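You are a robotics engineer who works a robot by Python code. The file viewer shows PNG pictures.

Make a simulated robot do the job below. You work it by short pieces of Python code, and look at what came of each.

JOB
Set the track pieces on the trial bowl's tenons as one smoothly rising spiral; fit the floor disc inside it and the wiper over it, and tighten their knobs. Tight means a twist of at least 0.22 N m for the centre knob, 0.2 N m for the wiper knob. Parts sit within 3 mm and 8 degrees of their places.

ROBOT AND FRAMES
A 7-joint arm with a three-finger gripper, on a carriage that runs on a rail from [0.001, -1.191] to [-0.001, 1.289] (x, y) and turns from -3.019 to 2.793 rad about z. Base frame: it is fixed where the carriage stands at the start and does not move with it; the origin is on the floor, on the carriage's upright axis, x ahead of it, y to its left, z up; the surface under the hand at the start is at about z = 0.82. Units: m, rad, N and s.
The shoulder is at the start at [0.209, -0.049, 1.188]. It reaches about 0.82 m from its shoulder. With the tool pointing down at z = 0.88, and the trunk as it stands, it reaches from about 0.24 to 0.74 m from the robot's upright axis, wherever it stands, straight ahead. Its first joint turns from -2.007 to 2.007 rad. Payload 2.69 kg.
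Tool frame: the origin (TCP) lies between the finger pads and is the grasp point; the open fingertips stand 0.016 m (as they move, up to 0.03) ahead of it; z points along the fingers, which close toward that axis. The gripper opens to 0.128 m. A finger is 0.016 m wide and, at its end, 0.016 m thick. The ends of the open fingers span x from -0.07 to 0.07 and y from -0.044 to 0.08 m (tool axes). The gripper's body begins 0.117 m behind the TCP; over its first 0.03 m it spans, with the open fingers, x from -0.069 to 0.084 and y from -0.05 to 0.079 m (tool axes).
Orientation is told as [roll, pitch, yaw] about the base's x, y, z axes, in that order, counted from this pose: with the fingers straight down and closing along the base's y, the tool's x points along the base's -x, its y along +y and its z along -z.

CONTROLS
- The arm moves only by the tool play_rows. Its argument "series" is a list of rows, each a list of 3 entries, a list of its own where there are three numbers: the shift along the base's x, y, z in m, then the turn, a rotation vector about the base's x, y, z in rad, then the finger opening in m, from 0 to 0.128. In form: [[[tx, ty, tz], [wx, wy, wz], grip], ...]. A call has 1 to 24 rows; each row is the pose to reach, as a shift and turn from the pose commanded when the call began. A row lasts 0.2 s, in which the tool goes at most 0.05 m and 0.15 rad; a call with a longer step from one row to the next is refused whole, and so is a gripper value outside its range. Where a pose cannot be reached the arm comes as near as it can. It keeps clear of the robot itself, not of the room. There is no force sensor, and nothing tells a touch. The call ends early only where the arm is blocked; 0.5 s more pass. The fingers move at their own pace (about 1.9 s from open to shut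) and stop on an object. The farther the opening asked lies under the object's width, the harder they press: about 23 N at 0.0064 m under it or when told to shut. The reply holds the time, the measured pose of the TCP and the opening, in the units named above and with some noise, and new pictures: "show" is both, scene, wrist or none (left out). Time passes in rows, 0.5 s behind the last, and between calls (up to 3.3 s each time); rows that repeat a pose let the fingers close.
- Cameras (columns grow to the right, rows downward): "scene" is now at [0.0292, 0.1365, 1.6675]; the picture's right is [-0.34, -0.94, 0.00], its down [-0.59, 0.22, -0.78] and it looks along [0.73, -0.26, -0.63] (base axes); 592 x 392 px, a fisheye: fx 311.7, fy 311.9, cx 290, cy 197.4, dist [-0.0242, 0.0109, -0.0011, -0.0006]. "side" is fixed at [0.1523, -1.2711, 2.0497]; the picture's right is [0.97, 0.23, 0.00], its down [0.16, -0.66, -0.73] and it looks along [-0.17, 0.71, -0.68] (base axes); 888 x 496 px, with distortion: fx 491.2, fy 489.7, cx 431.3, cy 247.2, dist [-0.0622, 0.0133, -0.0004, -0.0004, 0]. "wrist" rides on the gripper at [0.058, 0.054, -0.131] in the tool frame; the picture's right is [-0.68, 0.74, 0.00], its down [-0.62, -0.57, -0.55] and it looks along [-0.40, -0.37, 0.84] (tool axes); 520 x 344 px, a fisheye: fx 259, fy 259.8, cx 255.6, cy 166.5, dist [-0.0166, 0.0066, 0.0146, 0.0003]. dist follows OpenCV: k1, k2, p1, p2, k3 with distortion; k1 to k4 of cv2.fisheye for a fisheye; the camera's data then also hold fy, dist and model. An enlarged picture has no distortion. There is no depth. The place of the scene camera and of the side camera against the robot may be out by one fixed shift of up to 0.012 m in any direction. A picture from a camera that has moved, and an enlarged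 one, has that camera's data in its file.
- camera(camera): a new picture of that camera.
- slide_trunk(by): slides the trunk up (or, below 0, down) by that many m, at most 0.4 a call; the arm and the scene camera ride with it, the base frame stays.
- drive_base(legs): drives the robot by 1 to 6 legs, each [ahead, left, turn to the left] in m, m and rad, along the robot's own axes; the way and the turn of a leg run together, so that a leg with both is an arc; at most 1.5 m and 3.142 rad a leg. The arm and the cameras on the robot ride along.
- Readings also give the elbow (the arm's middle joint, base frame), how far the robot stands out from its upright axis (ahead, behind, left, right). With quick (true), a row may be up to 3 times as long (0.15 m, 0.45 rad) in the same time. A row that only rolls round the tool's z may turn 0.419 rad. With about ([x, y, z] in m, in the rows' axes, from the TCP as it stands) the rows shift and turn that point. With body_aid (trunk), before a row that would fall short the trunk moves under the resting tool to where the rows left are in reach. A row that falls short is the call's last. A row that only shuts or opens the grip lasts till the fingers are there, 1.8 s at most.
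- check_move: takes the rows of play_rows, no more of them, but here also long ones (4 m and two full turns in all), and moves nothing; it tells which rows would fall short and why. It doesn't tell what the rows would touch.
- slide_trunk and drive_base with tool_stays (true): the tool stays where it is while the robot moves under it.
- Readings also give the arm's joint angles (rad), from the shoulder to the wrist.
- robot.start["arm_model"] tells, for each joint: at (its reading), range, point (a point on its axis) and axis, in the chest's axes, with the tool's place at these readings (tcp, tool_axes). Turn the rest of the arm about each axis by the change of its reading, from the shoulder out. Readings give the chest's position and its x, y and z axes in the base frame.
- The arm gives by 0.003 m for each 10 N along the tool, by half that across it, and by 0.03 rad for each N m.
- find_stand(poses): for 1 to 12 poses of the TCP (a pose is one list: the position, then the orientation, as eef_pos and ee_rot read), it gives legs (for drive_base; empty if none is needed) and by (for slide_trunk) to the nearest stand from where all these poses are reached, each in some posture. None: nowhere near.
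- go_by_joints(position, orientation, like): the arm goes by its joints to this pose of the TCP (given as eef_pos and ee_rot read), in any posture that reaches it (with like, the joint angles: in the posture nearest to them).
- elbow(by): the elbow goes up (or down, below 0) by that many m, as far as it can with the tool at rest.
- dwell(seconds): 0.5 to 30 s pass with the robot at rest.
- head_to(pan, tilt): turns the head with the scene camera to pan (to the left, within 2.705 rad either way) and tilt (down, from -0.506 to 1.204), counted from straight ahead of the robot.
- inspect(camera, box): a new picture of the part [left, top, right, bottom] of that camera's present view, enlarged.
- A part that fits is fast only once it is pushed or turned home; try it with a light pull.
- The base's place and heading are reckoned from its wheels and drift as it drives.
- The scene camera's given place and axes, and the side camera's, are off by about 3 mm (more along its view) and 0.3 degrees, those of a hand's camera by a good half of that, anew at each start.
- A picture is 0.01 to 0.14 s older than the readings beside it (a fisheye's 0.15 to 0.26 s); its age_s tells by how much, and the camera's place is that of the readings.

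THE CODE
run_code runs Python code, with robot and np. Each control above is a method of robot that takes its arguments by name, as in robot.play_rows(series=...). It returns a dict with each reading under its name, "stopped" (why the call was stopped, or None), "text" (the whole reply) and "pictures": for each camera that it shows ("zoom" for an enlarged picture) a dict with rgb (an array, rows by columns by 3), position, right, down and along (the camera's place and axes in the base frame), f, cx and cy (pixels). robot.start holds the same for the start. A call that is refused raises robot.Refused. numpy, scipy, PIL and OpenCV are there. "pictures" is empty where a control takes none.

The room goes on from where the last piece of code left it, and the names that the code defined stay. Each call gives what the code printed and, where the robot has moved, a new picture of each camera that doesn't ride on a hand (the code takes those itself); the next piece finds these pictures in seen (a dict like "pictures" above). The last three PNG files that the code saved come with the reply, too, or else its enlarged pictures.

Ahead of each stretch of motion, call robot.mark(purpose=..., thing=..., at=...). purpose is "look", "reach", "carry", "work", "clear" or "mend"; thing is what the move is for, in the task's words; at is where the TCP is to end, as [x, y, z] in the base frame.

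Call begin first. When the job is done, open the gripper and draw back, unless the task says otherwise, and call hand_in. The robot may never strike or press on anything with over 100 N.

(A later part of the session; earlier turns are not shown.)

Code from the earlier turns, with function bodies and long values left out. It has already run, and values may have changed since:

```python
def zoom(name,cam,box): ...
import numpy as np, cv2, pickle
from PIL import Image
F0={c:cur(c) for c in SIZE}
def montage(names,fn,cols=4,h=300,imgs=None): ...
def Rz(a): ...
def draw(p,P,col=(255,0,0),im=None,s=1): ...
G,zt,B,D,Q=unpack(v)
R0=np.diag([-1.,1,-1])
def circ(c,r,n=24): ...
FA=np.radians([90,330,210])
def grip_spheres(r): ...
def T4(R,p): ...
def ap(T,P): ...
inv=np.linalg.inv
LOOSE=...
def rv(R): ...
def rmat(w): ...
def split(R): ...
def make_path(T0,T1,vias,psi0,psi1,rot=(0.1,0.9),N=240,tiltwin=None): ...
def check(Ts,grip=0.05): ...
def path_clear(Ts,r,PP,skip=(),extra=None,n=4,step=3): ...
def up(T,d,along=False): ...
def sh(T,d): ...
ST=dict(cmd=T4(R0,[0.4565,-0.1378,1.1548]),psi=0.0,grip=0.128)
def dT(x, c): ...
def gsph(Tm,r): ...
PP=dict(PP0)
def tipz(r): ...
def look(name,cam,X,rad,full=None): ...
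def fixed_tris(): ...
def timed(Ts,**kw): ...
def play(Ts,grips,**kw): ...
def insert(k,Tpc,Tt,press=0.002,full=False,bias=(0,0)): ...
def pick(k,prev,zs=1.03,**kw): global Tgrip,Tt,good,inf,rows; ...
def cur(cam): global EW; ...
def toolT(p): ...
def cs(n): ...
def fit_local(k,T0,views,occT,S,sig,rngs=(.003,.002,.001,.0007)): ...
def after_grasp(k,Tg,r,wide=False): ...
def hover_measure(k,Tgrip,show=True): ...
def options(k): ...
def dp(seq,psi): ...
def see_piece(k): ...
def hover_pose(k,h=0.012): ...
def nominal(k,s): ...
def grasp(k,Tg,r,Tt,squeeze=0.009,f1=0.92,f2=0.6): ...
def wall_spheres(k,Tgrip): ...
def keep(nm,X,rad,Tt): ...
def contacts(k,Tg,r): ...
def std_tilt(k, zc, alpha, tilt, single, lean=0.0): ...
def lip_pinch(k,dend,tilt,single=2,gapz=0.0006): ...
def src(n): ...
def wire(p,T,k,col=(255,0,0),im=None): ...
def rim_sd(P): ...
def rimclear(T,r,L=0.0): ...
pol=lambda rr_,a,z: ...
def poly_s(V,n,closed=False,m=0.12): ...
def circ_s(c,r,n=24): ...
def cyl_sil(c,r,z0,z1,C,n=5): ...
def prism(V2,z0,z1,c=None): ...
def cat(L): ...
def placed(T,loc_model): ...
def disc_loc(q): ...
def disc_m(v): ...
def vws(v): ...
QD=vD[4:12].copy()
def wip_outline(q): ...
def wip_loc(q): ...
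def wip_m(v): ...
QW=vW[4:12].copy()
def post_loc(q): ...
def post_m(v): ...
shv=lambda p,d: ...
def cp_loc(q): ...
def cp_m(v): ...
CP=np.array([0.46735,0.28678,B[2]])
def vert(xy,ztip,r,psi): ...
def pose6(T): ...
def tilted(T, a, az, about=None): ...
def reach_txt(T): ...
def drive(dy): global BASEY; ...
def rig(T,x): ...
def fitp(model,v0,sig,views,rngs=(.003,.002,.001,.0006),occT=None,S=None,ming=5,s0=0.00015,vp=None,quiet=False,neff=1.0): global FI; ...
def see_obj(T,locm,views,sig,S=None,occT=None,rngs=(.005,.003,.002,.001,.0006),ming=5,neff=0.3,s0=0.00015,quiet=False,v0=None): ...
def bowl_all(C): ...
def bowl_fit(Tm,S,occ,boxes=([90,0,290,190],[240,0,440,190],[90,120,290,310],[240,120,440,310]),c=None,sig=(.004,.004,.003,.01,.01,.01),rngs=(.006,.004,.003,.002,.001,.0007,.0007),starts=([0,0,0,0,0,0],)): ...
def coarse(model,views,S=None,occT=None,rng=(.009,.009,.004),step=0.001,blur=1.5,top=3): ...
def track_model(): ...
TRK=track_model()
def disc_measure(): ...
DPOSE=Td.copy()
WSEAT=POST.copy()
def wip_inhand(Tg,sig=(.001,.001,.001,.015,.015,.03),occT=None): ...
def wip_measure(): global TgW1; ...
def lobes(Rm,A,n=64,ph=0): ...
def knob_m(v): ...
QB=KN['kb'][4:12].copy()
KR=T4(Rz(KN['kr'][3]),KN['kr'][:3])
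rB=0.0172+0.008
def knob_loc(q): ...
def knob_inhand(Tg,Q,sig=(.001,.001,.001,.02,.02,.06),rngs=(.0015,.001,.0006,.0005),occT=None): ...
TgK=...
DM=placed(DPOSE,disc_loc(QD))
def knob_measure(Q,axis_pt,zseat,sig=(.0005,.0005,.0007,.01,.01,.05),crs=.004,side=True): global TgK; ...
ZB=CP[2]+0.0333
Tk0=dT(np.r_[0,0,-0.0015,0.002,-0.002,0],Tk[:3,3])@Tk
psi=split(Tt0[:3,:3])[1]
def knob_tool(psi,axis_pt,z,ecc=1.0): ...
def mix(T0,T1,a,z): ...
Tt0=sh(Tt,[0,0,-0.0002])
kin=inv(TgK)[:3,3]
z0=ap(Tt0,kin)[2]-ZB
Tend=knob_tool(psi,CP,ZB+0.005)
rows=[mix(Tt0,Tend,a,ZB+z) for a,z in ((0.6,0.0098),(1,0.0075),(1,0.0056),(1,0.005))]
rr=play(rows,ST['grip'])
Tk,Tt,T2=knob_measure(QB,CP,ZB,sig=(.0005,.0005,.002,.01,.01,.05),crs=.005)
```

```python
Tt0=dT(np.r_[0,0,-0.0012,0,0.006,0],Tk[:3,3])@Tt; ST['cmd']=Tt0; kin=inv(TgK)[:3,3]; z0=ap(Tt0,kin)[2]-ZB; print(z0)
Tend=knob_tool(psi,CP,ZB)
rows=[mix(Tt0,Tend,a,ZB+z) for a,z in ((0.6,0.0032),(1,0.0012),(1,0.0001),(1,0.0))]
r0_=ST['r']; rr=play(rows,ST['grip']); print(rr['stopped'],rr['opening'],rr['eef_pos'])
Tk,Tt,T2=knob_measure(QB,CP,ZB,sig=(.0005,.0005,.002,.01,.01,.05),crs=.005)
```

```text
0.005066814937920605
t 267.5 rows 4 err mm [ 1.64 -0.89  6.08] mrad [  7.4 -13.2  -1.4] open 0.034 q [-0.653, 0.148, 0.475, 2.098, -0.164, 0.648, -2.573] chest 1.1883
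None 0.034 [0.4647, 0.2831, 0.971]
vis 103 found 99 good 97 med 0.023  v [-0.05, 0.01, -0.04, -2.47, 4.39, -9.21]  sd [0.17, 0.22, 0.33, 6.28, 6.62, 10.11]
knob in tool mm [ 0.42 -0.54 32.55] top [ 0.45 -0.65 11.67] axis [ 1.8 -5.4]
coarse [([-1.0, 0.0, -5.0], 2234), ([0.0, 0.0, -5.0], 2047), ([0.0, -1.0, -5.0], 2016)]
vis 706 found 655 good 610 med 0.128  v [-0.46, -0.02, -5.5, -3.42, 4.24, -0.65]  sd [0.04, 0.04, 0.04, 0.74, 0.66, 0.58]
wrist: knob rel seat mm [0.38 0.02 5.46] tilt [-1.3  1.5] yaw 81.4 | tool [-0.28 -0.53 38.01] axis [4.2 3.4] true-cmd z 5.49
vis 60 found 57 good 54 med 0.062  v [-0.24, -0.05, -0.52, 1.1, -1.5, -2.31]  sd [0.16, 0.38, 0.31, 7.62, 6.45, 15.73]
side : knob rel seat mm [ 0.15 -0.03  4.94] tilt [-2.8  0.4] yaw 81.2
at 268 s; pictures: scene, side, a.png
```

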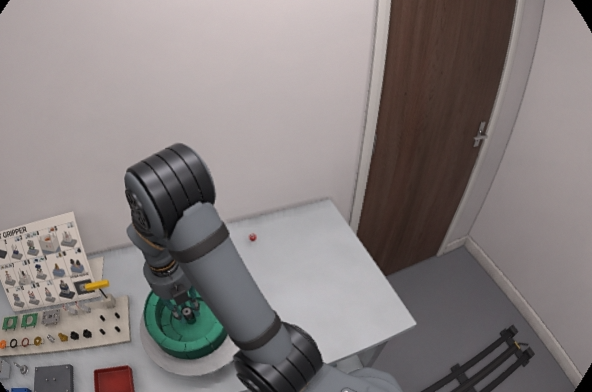

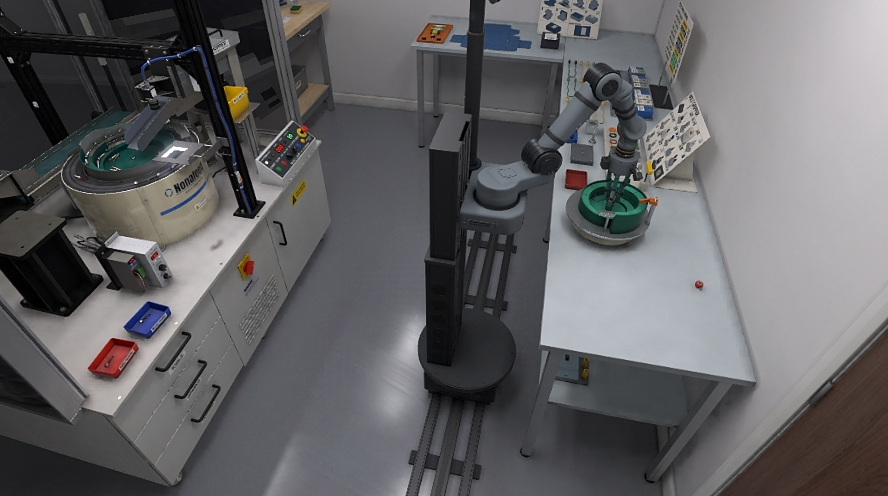

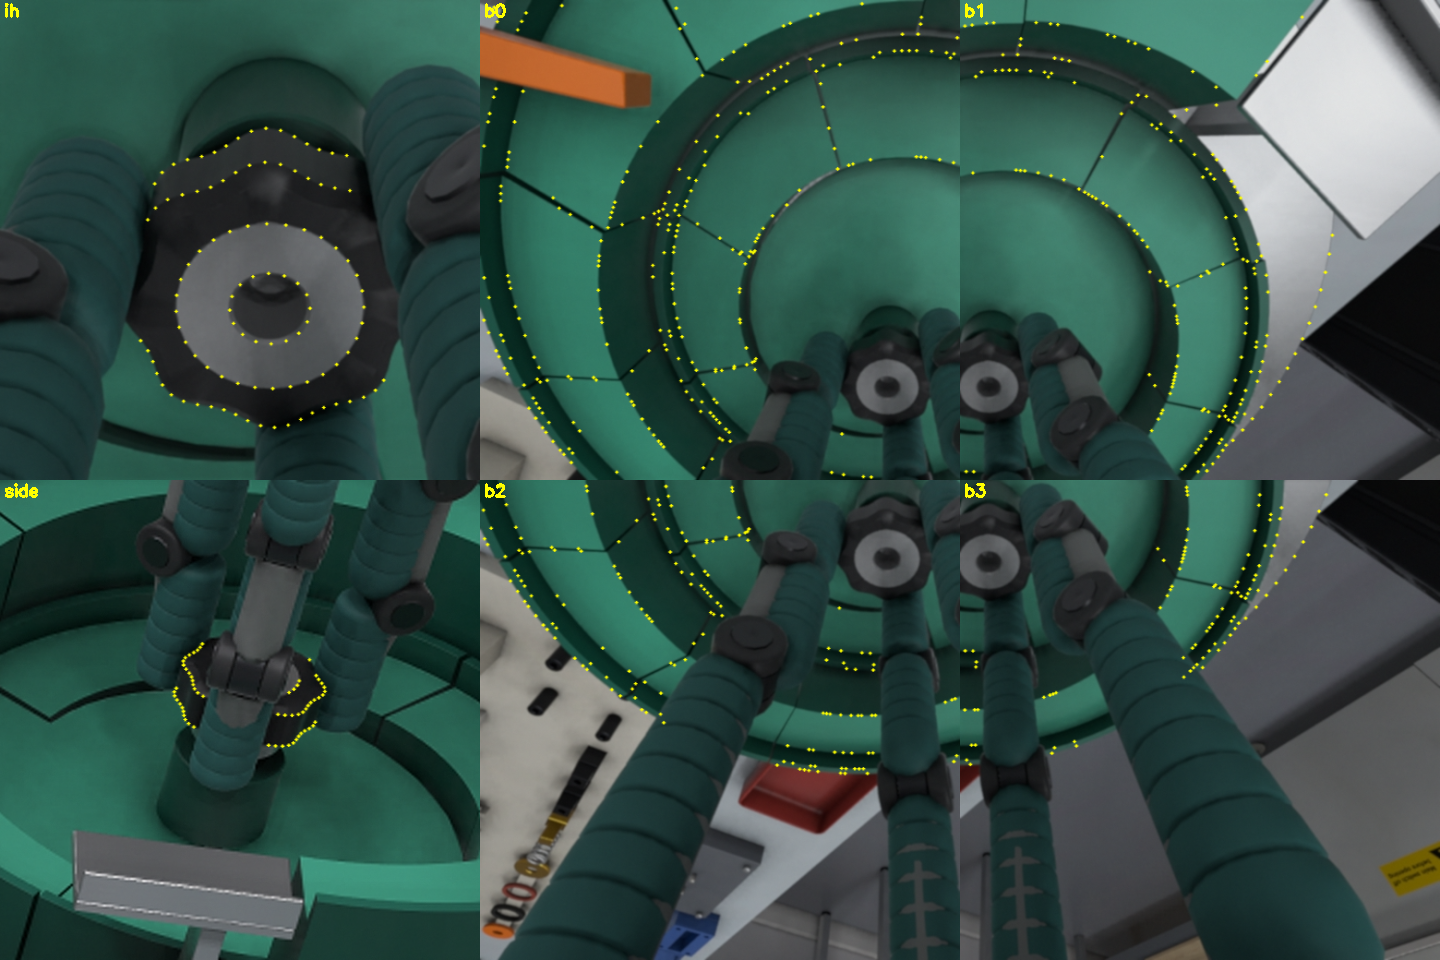

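```python
def roll_prof(total,step=0.40):
    # eased angles from 0 to total
    n=int(np.ceil(abs(total)/step+0.9)); w=np.ones(n); w[0]=0.5; w[-1]=0.45
    if n<=2: w[:]=1
    a=np.cumsum(w)/w.sum()*total
    while np.abs(np.diff(np.r_[0,a])).max()>0.415: w=np.r_[w[:1],1,w[1:]]; a=np.cumsum(w)/w.sum()*total
    return a
def roll_rows(total,axis_pt,dz,step=0.40,dzwin=1.0):
    T0=ST['cmd']; a=roll_prof(total,step)
    return [dT(np.r_[0,0,dz*min(1,x/total/dzwin),0,0,0],T0[:3,3])@T4(Rz(x),np.r_[axis_pt[:2],0]-Rz(x)@np.r_[axis_pt[:2],0])@T0 for x in a]
rows=roll_rows(-5.4,CP,0.002,dzwin=0.3); t=check(rows); print(len(rows),t)
if t.startswith('every'):
    robot.mark(purpose='work',thing='centre knob',at=rows[-1][:3,3].tolist())
    rr=play(rows,ST['grip']); print(rr['stopped'],rr['opening'],rr['eef_pos'],np.degrees(ST['psi']))
    Tk,Tt,T2=knob_measure(QB,CP,ZB,sig=(.0005,.0005,.002,.01,.01,.1),crs=.004)
```

```text
15 every row is in reach
t 270.9 rows 15 err mm [ 1.71 -0.8   3.18] mrad [10.1 -6.5 -1.4] open 0.0335 q [-1.356, 1.108, 0.641, 1.765, -0.209, 0.85, 2.505] chest 1.1891
None 0.0335 [0.4653, 0.2829, 0.9701] -142.61192515342194
vis 102 found 99 good 98 med 0.024  v [-0.03, -0.06, 0.29, -3.0, 0.74, -0.47]  sd [0.23, 0.15, 0.34, 7.13, 5.68, 10.16]
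knob in tool mm [ 0.35 -0.51 32.26] top [ 0.44 -0.67 11.38] axis [ 4.2 -7.3]
coarse [([-1.0, -1.0, -3.0], 2031), ([-1.0, 0.0, -3.0], 1981), ([0.0, -1.0, -3.0], 1959)]
vis 781 found 581 good 537 med 0.122  v [-0.75, -0.15, -3.07, -8.18, 1.0, 4.2]  sd [0.04, 0.05, 0.06, 0.92, 0.99, 3.38]
wrist: knob rel seat mm [0.67 0.03 5.32] tilt [-2.1  0.2] yaw 131.7 | tool [ 0.67 -0.86 37.57] axis [1.  8.2] true-cmd z 3.06
vis 93 found 93 good 88 med 0.055  v [-0.55, -0.13, -1.3, 6.15, -1.59, 0.67]  sd [0.19, 0.38, 0.28, 4.25, 6.69, 17.62]
side : knob rel seat mm [ 0.12 -0.1   4.01] tilt [-3.7 -5.9] yaw 131.7
at 271 s; pictures: scene, side, a.png
```

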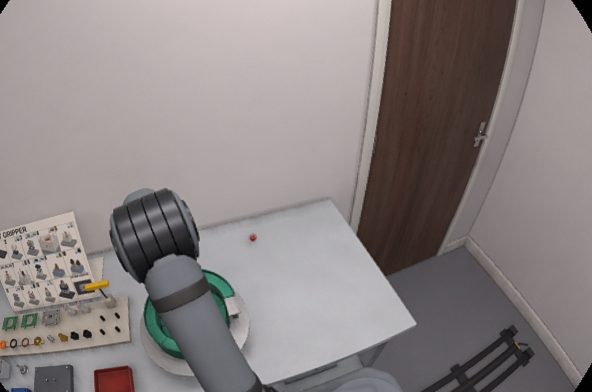

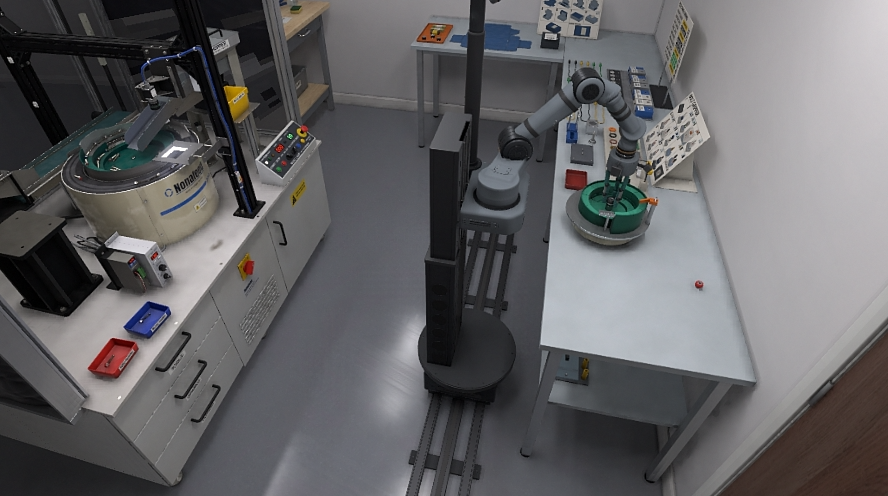

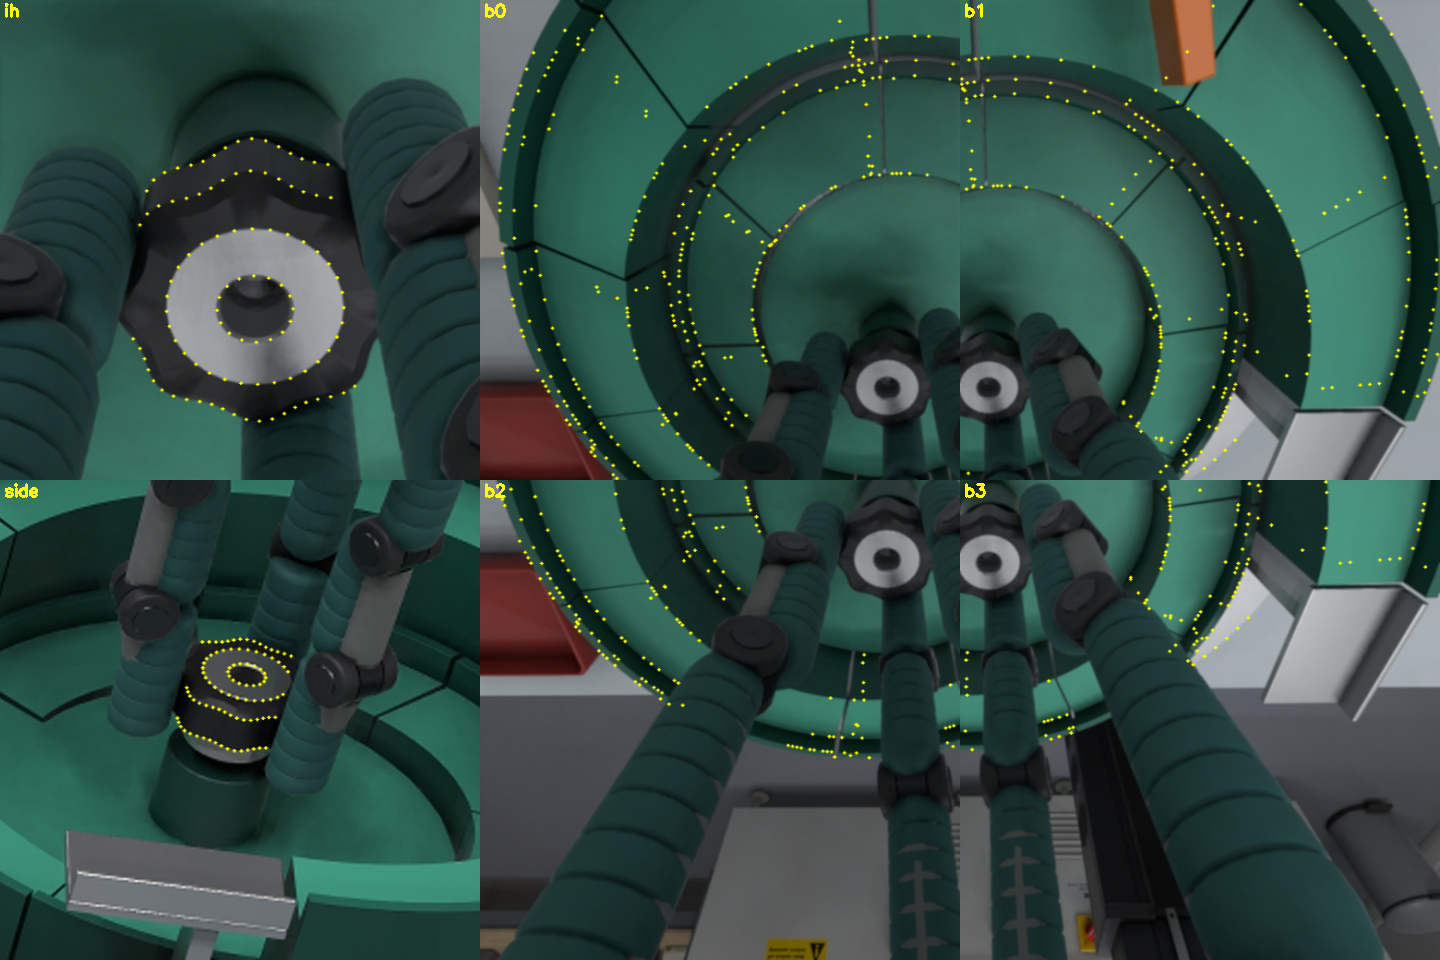

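```python
def knob_state(Q,axis_pt,zseat,zk,tag='',show=None):
    # in-hand yaw (wrist) and height on the axis (side)
    global TgK
    Fw=cur('wrist'); Tm=toolT(Fw); rc=ST['r']['opening']/2+0.008; S=gsph(Tm,rc); T0=Tm@inv(TgK)
    look('ih','wrist',ap(T0,[0,0,0.014]),0.03,Fw); best=None
    for y in np.radians([0,9,18,27,36]):
        Tk,ims=see_obj(T0@T4(Rz(y),[0,0,0]),knob_loc(Q),[cs('ih')],[.001,.001,.002,.01,.01,.15],S=S,rngs=(.002,.001,.0006,.0005),quiet=True)
        if best is None or FI['good']>best[0]: best=(FI['good'],Tk,ims,FI['n'])
    Tk=best[1]; dy=np.degrees(rv(Tk[:3,:3]@T0[:3,:3].T)[2]); dy=(dy+22.5)%45-22.5; TgK=inv(Tk)@Tm; e=inv(TgK)
    Ta=T4(Rz(np.arctan2(Tk[1,0],Tk[0,0])),np.r_[axis_pt[:2],zseat+zk]); look('s','side',ap(Ta,[0,0,0.008]),0.03,F0['side'])
    T2,ims3=see_obj(Ta,knob_loc(Q),[cs('s')],[.0005,.0001,.001,.003,.003,.05],S=gsph(Ta@TgK,rc),occT=np.vstack([TRK[2],fixed_tris()[:24]]),rngs=(.0015,.001,.0006,.0005),neff=0.2,quiet=True)
    z=T2[2,3]-zseat; print(tag,'fit %d/%d'%(best[0],best[3]),'slip(mod45) %.1f deg'%dy,'in tool',(e[:3,3]*1000).round(2),'| side %d/%d'%(FI['good'],FI['n']),'z %.2f mm'%(z*1000),'yaw %.1f'%(np.degrees(np.arctan2(T2[1,0],T2[0,0]))%45),'cmd knob z %.2f'%((ap(ST['cmd'],e[:3,3])[2]-zseat)*1000),'open',ST['r']['opening'])
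    if show is not None: show+=[best[2][0],ims3[0]]
    return dy,z
def regrip(total,axis_pt,dz,g_open,g_close,thing):
    T0=ST['cmd'].copy(); rows=roll_rows(total,axis_pt,dz); t=check(rows)
    assert t.startswith('every'),t
    robot.mark(purpose='work',thing=thing,at=rows[-1][:3,3].tolist())
    return play([T0]+rows+[rows[-1]],[g_open]*(len(rows)+1)+[g_close])
def stroke(total,axis_pt,dz,thing,step=0.40):
    rows=roll_rows(-total,axis_pt,dz,step); t=check(rows); assert t.startswith('every'),t
    robot.mark(purpose='work',thing=thing,at=rows[-1][:3,3].tolist())
    return play(rows,ST['grip'])
sh_=[]; gB=ST['grip']; S315=np.radians(315)
dy,z=knob_state(QB,CP,ZB,0.004,'after 1',sh_)
rr=regrip(S315,CP,0.0017,0.045,gB,'centre knob'); dy,z=knob_state(QB,CP,ZB,z,'regrip',sh_)
rr=stroke(S315,CP,-0.0014,'centre knob'); dy,z=knob_state(QB,CP,ZB,z-0.001,'after 2',sh_)
montage(['a']*6,'a.png',cols=3,h=440,imgs=sh_[::2]+sh_[1::2])
```

```text
after 1 fit 98/102 slip(mod45) 0.0 deg in tool [ 0.33 -0.48 32.24] | side 84/92 z 3.87 mm yaw 42.0 cmd knob z 2.27 open 0.0335
t 275.0 rows 17 err mm [ 1.2  -0.43  0.78] mrad [ 3.  -7.7 -4.2] open 0.034 q [-0.663, 0.159, 0.478, 2.094, -0.171, 0.651, -2.665] chest 1.1881
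regrip fit 97/102 slip(mod45) 1.7 deg in tool [ 0.49 -0.21 32.34] | side 55/61 z 3.84 mm yaw 43.8 cmd knob z 3.87 open 0.034
t 278.4 rows 15 err mm [ 1.51 -1.39  1.18] mrad [11.5 -6.7 -9.4] open 0.0336 q [-1.316, 1.061, 0.62, 1.794, -0.204, 0.84, 2.522] chest 1.1859
after 2 fit 96/100 slip(mod45) -0.3 deg in tool [ 0.42 -0.43 32.54] | side 80/92 z 2.78 mm yaw 42.8 cmd knob z 2.28 open 0.0336
at 278 s; pictures: scene, side, a.png
```

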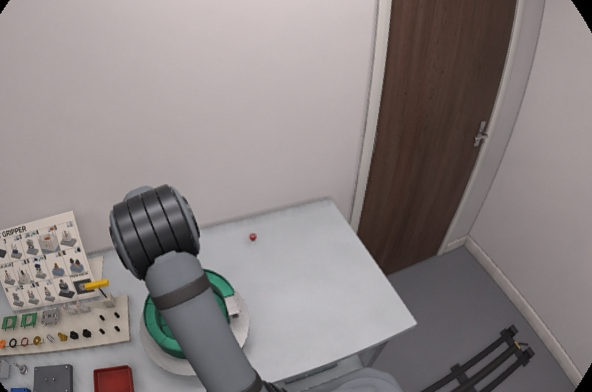

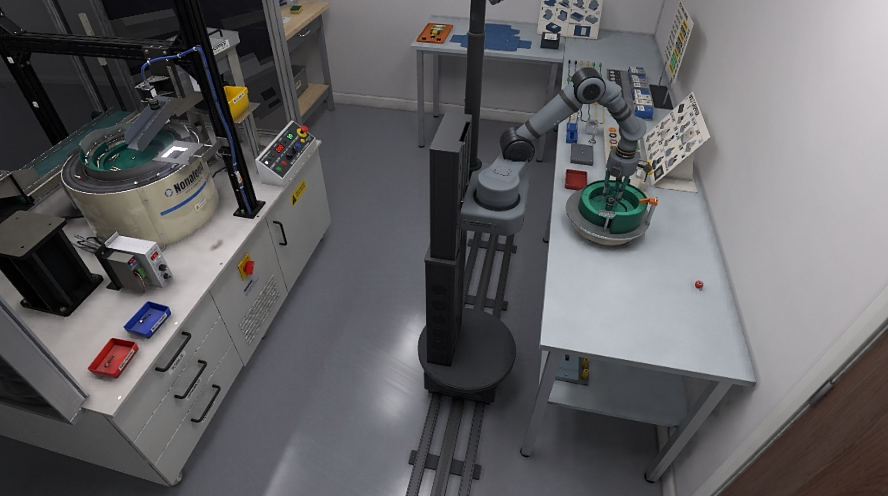

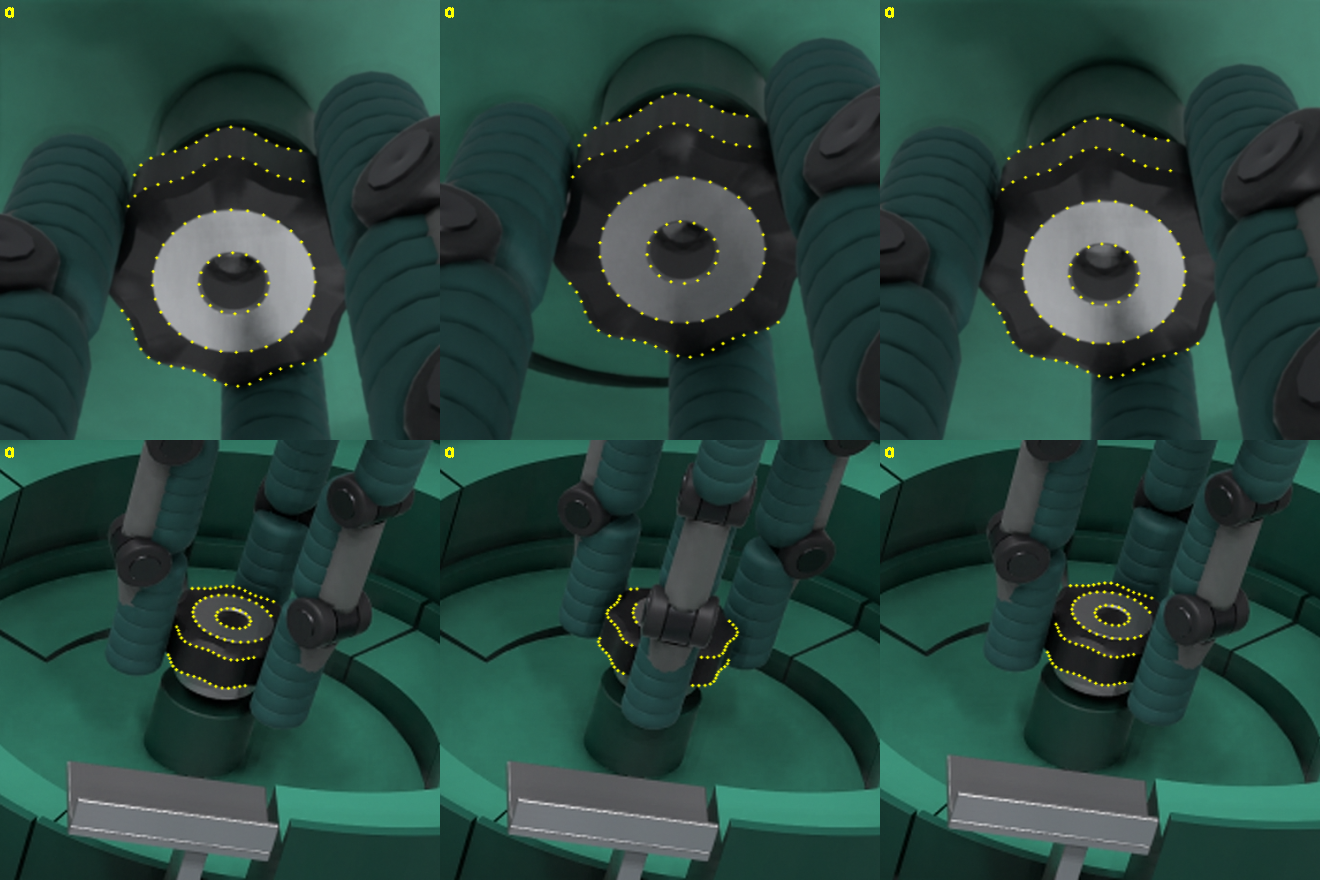

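```python
sh_=[]
rr=regrip(S315,CP,0.0003,0.045,gB,'centre knob'); dy,z=knob_state(QB,CP,ZB,z,'regrip',sh_)
rr=stroke(S315,CP,-0.0014,'centre knob'); dy,z=knob_state(QB,CP,ZB,z-0.001,'after 3',sh_)
look('s2','side',np.r_[CP[:2],ZB+0.003],0.02,F0['side']); p=cs('s2')
def hubm(v):
    return lambda C:(*cat([circ_s([v[0],v[1],v[2]],QD[3],48),circ_s([v[0],v[1],v[2]-QD[4]+QD[2]],QD[3],48),cyl_sil(v[:2],QD[3],v[2]-0.02,v[2],C,8)]),np.vstack([prism(circ([v[0],v[1],0],0.0137,16),v[2]-0.022,v[2]-0.0002),prism(circ([CP[0],CP[1],0],0.012,16),ZB+z,ZB+z+0.01),prism(circ([CP[0],CP[1],0],0.017,16),ZB+z+0.009,ZB+z+0.02)]))
v,ims=fitp(hubm,[DPOSE[0,3],DPOSE[1,3],ZB],[.0005,.0002,.001],[p],rngs=(.001,.0006,.0004),S=gsph(ST['cmd'],rB))
im=ims[0].copy()
for rr_,col in ((0.012,(255,0,0)),(0.013,(0,128,255))): im=np.asarray(draw(p,circ([CP[0],CP[1],ZB+z],rr_,40),col,im))
Image.fromarray(np.hstack([p['rgb'][:,200:700],im[:,200:700]])).resize((1500,747),Image.BICUBIC).save('a.png'); print('hub top rel ZB',(v[2]-ZB)*1000)
```

```text
t 282.5 rows 17 err mm [ 2.01 -0.14 -0.12] mrad [ 2.7 -9.7  0.8] open 0.034 q [-0.675, 0.178, 0.478, 2.094, -0.169, 0.651, -2.679] chest 1.1871
regrip fit 97/106 slip(mod45) -0.6 deg in tool [ 0.51 -0.29 32.41] | side 49/59 z 2.75 mm yaw 43.2 cmd knob z 2.70 open 0.034
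t 285.9 rows 15 err mm [ 0.32 -0.09  0.78] mrad [ 9.3 -7.1 -4.4] open 0.0337 q [-1.344, 1.094, 0.639, 1.773, -0.208, 0.841, 2.513] chest 1.1878
after 3 fit 98/102 slip(mod45) 0.1 deg in tool [ 0.4  -0.37 32.36] | side 84/92 z 1.70 mm yaw 42.5 cmd knob z 1.35 open 0.0337
vis 62 found 53 good 46 med 0.101  v [467.4, 286.27, 932.68]  sd [0.05, 0.2, 0.15]
hub top rel ZB -0.07333174067880588
at 286 s; pictures: scene, side, a.png
```

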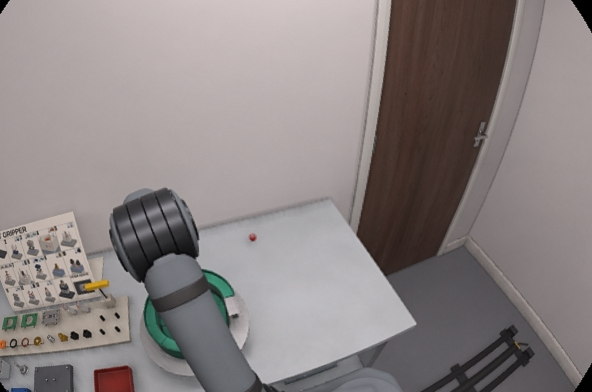

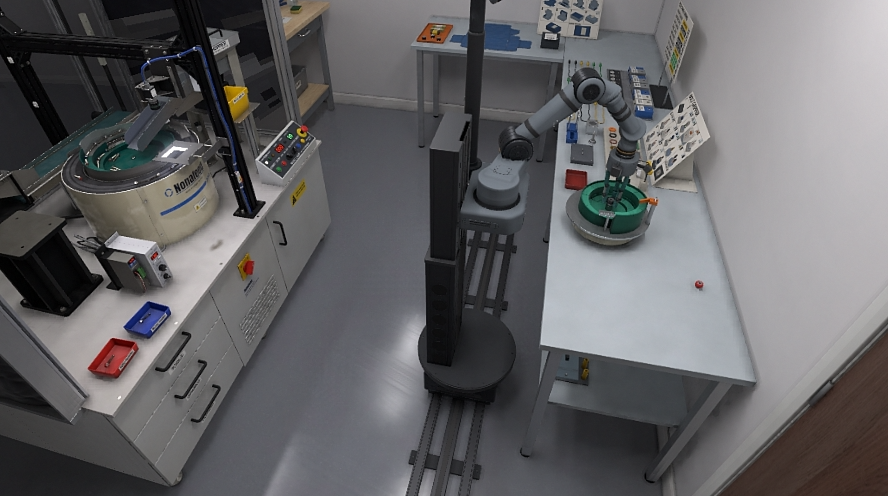

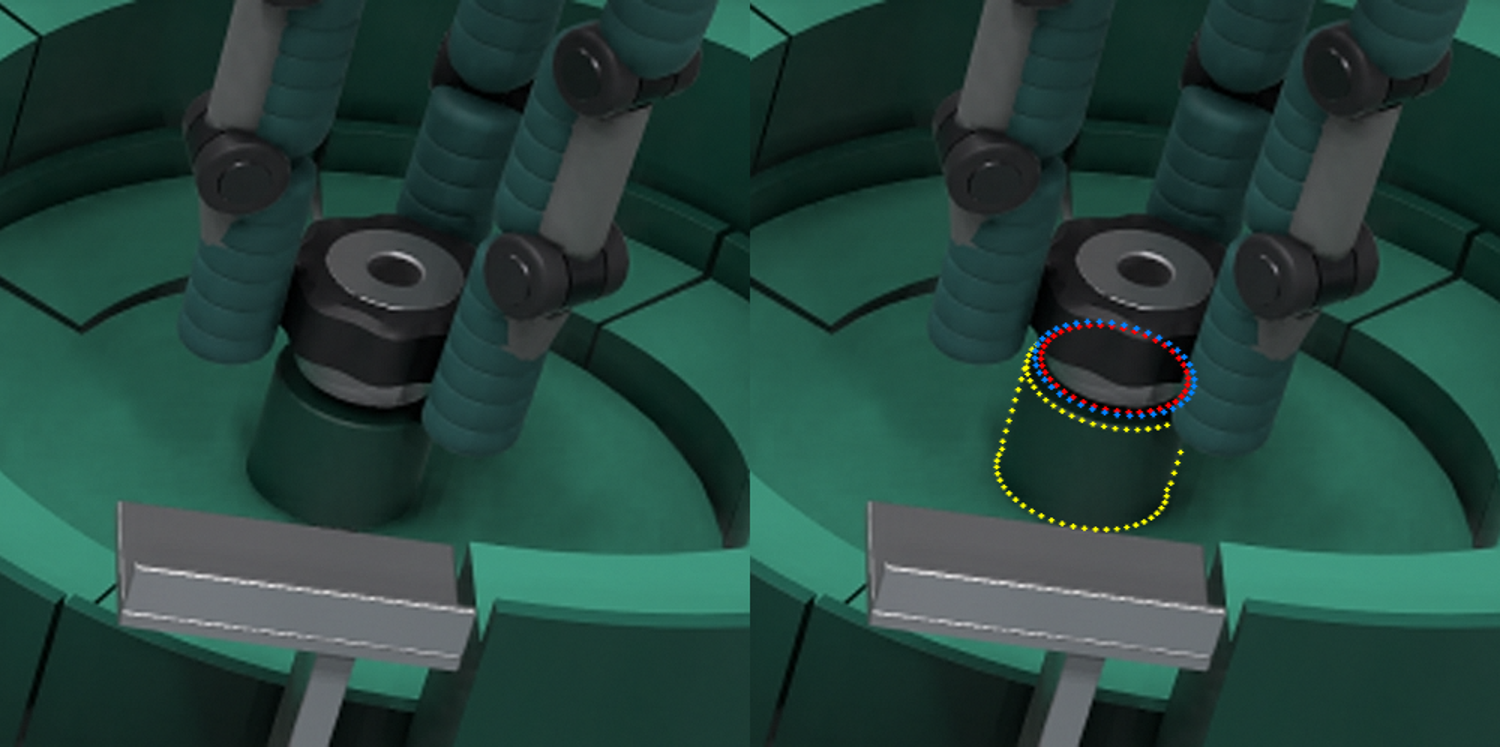

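```python
sh_=[]
rr=regrip(S315,CP,0.0003,0.045,gB,'centre knob'); dy,z=knob_state(QB,CP,ZB,z,'regrip',sh_)
rr=stroke(S315,CP,-0.0014,'centre knob'); dy,z=knob_state(QB,CP,ZB,z-0.001,'after 4',sh_)
look('s2','side',np.r_[CP[:2],ZB+0.003],0.02,F0['side']); p=cs('s2')
montage(['a']*3,'a.png',cols=3,h=480,imgs=sh_[2:]+[p['rgb']])
```

```text
t 290.0 rows 17 err mm [0.01 0.07 0.68] mrad [ 3.1 -6.7 -5.2] open 0.0337 q [-0.654, 0.15, 0.487, 2.096, -0.166, 0.642, -2.663] chest 1.1881
regrip fit 95/101 slip(mod45) -0.1 deg in tool [ 0.4  -0.5  31.61] | side 51/60 z 1.66 mm yaw 42.3 cmd knob z 2.40 open 0.0337
t 293.4 rows 15 err mm [ 1.82 -1.19  0.48] mrad [11.1 -9.5 -7.4] open 0.0337 q [-1.372, 1.127, 0.653, 1.758, -0.208, 0.843, 2.512] chest 1.1883
after 4 fit 95/100 slip(mod45) 0.1 deg in tool [ 0.41 -0.56 31.85] | side 83/92 z 0.62 mm yaw 42.3 cmd knob z 0.76 open 0.0337
at 293 s; pictures: scene, side, a.png
```

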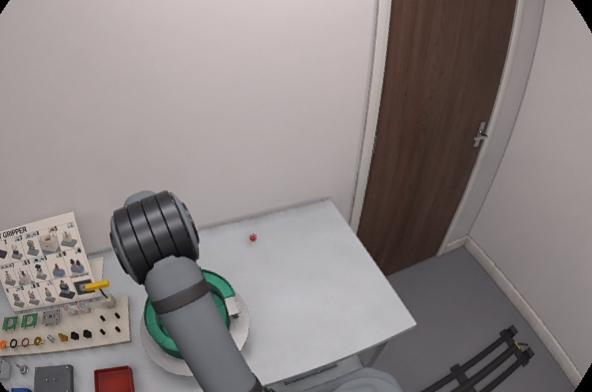

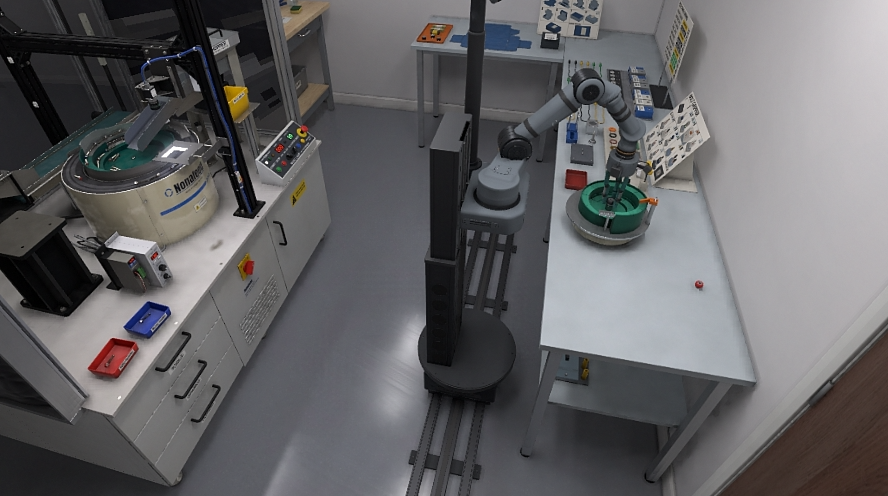

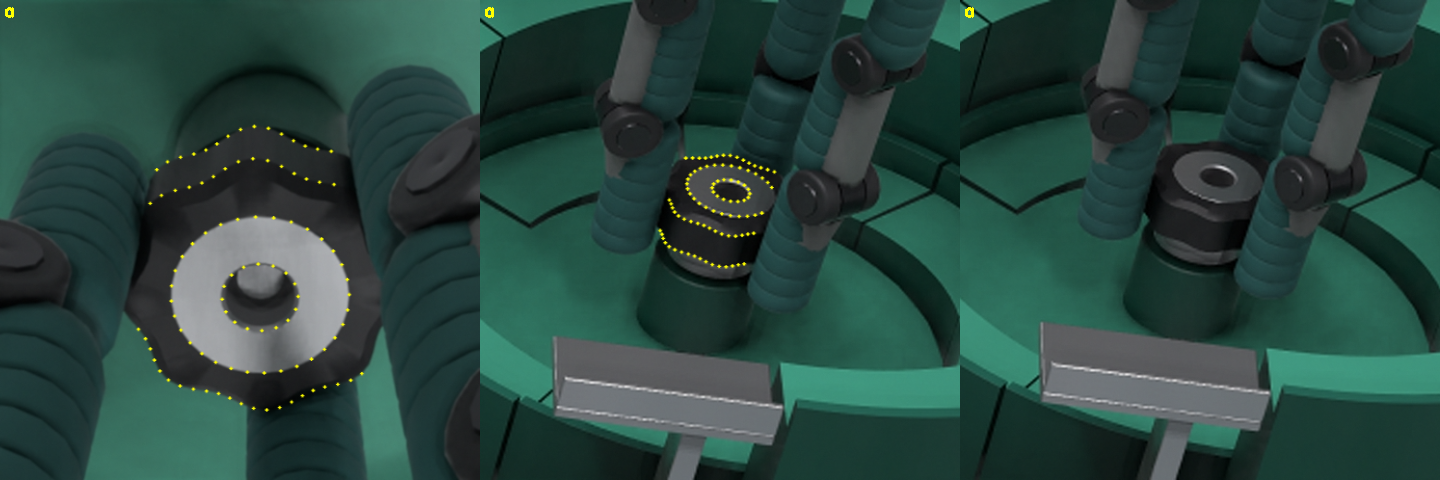

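```python
sh_=[]
rr=regrip(S315,CP,-0.0005,0.045,gB,'centre knob'); dy,z=knob_state(QB,CP,ZB,z,'regrip',sh_)
rr=stroke(np.radians(200),CP,-0.0008,'centre knob',step=0.33); print(rr['stopped']); dy,z=knob_state(QB,CP,ZB,z-0.0006,'after 5a',sh_)
montage(['a']*4,'a.png',cols=2,h=480,imgs=sh_)
```

```text
t 297.5 rows 17 err mm [ 1.81 -0.03  0.48] mrad [ 4.4 -4.9 -2.2] open 0.034 q [-0.684, 0.194, 0.492, 2.093, -0.162, 0.642, -2.681] chest 1.1872
regrip fit 96/102 slip(mod45) 1.3 deg in tool [ 0.47 -0.18 31.88] | side 50/60 z 0.61 mm yaw 43.9 cmd knob z 0.23 open 0.034
t 300.3 rows 12 err mm [ 0.01 -0.26  1.48] mrad [-0.5  8.4 -0.6] open 0.034 q [-1.129, 0.82, 0.588, 1.897, -0.195, 0.775, 0.585] chest 1.1876
None
after 5a fit 97/102 slip(mod45) 0.2 deg in tool [ 0.52 -0.22 31.76] | side 84/90 z 0.01 mm yaw 24.0 cmd knob z -0.45 open 0.034
at 300 s; pictures: scene, side, a.png
```

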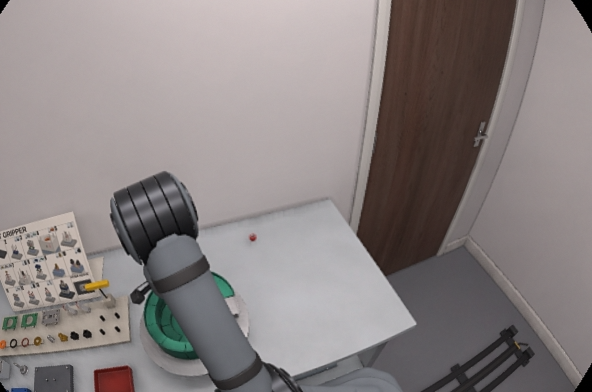

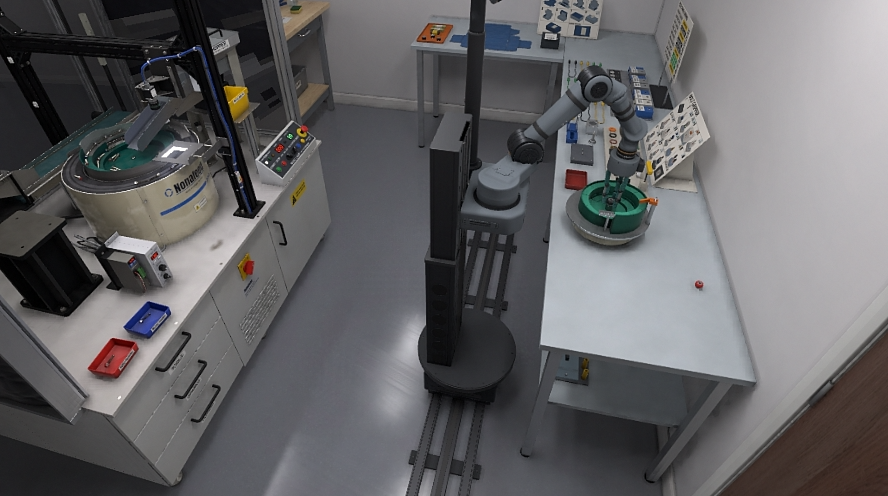

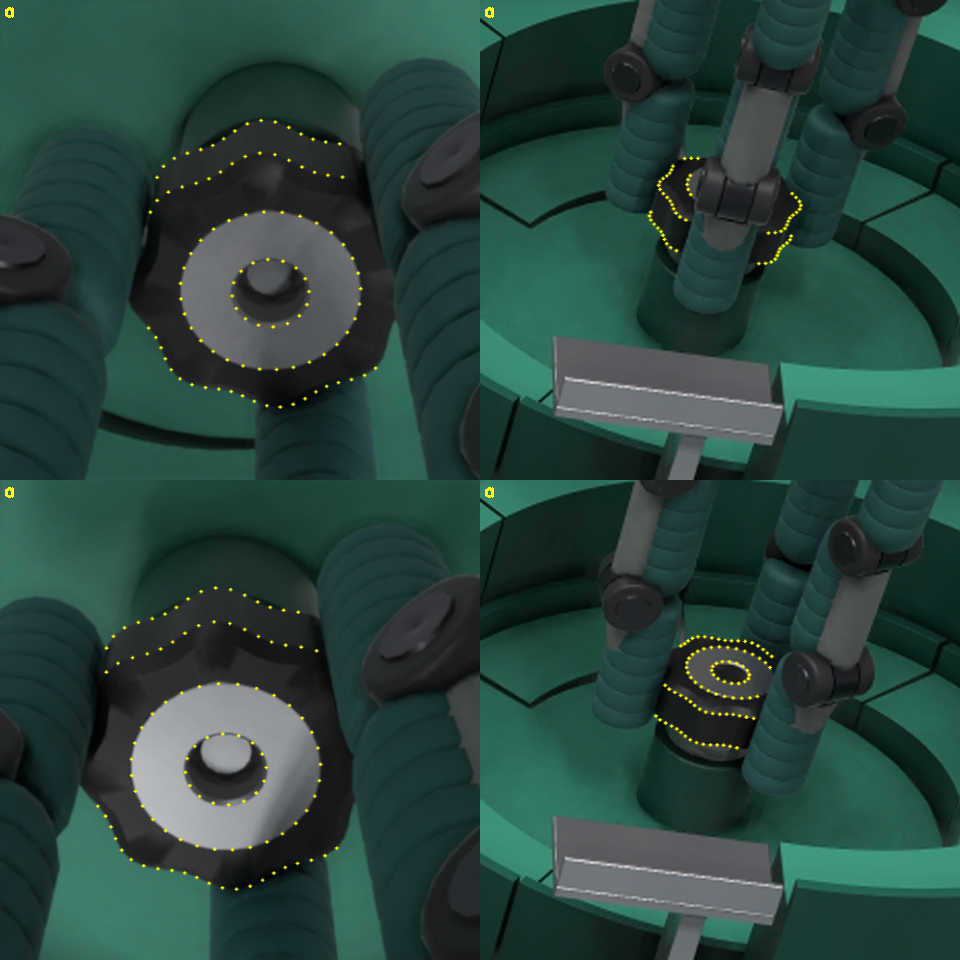

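```python
sh_=[]
for i in range(3):
    rr=stroke(np.radians(35),CP,-0.0001,'centre knob',step=0.2); print(rr['stopped']); dy,z=knob_state(QB,CP,ZB,z,'step %d'%i,sh_)
    if abs(dy)>2.5 or rr['stopped']: break
montage(['a']*len(sh_),'a.png',cols=len(sh_)//2,h=440,imgs=sh_[::2]+sh_[1::2])
```

```text
t 301.5 rows 4 err mm [-0.22 -0.23  1.58] mrad [2.8 4.4 6.3] open 0.0338 q [-1.218, 0.935, 0.607, 1.847, -0.204, 0.805, 1.155] chest 1.1866
None
step 0 fit 96/101 slip(mod45) 1.4 deg in tool [ 0.56 -0.12 31.77] | side 53/62 z -0.07 mm yaw 35.0 cmd knob z -0.56 open 0.0338
t 302.7 rows 4 err mm [ 1.8  -1.27  1.88] mrad [ 8.1  8.8 15.2] open 0.0344 q [-1.265, 1.0, 0.625, 1.813, -0.202, 0.829, 1.728] chest 1.1866
None
step 1 fit 98/103 slip(mod45) 2.0 deg in tool [ 0.66  0.07 31.79] | side 66/74 z -0.07 mm yaw 4.7 cmd knob z -0.68 open 0.0344
t 303.8 rows 4 err mm [0.8  1.81 1.58] mrad [12.  -3.2 12.1] open 0.0344 q [-1.323, 1.066, 0.639, 1.785, -0.202, 0.833, 2.33] chest 1.1866
None
step 2 fit 100/106 slip(mod45) 15.5 deg in tool [-0.22  0.9  31.79] | side 89/99 z -0.10 mm yaw 30.5 cmd knob z -0.78 open 0.0344
at 304 s; pictures: scene, side, a.png
```

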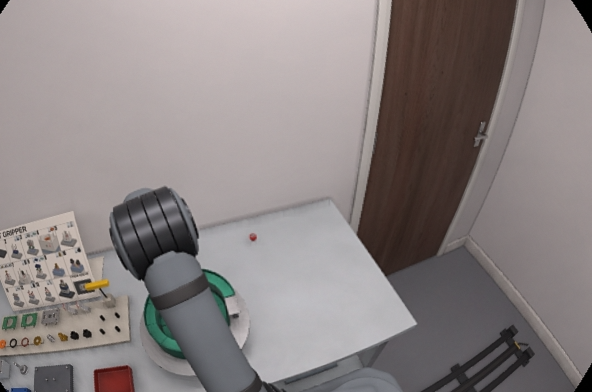

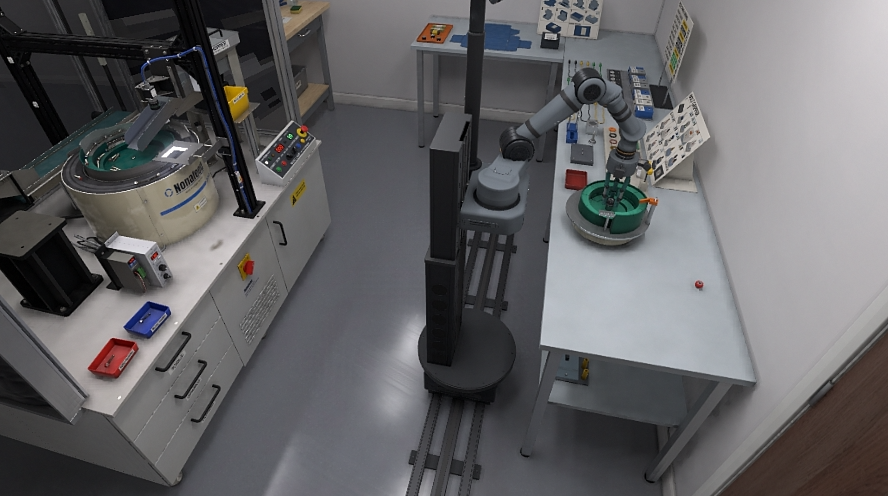

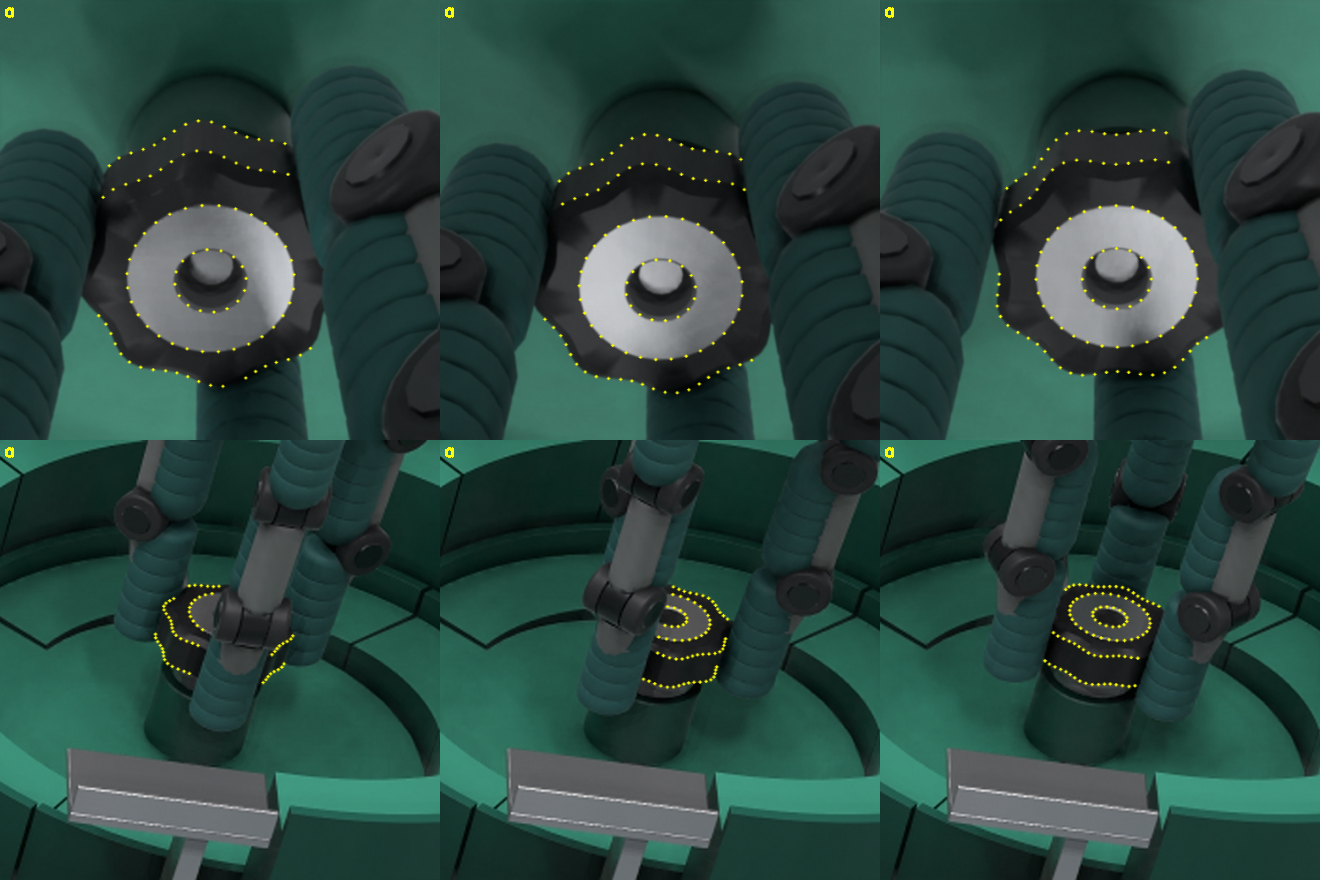

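```python
print(np.degrees(ST['psi']))
LOOSE['kbs']=(np.r_[CP[:2],ZB],0.018,0.021); krl=LOOSE.pop('kr',None)
rR=0.0124+0.008; pa=np.radians(97.5); tl_=np.radians(9.5)
Tv=vert(KR[:2,3],zt+0.0068,rR,pa); Tp=tilted(Tv,tl_,0,about=np.r_[KR[:2,3],zt+0.014]); print(Tp[:3,2],Tp[:3,3])
S_=grip_spheres(rR+0.0055); Pw=ap(Tp,S_[:,:3]); print('table clr open',((Pw[:,2]-S_[:,3]).min()-zt)*1000, 'tips',(ap(Tp,np.array([[rR*np.cos(a),rR*np.sin(a),tipz(rR)] for a in FA]))[:,2]-zt)*1000)
Th=up(Tp,0.034,True); p0=ST['cmd'][:3,3]; p1=Th[:3,3]; d1=-Tp[:3,2]
Ts,_=make_path(ST['cmd'],Th,[p0+[0,0,0.035],p0+[0,0,0.09],np.array([0.54,0.2,1.075]),np.array([0.65,0.11,1.05]),p1+d1*0.09,p1+d1*0.04],ST['psi'],pa,rot=(0.07,0.95))
rs=np.where(np.linspace(0,1,len(Ts))<0.3,0.0305,rR+0.0055)
print(path_clear(Ts[3:],rs[3:],PP,(),n=4,step=2),'\n',path_clear(Ts[45:],rs[45:],PP,(),n=4,step=2))
rows,u=timed(Ts,tail=True,vmax=0.24,v_start=0.08,zone=0.015); print(len(rows),check(rows+[Tp])); print(check(rows+[sh(Tp,[0.004,0,0])])[:100])
```

```text
-132.61192515342194
[ 0.165   0.     -0.9863] [0.7793 0.0311 0.8545]
table clr open 1.234707326120077 tips [3.5606 8.9484 8.1872]
[(3.8, 'kbs', 0.01), (13.7, 'hub', 0.0), (17.9, 'cpost', 0.0), (31.4, 'disc', 0.0)] 
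 [(34.8, 'table', 1.0), (36.1, 'w3', 0.05), (44.8, 'w2', 0.09), (50.0, 'w1', 0.13)]
24 every row is in reach
every row is in reach
at 304 s; pictures: scene, side
```

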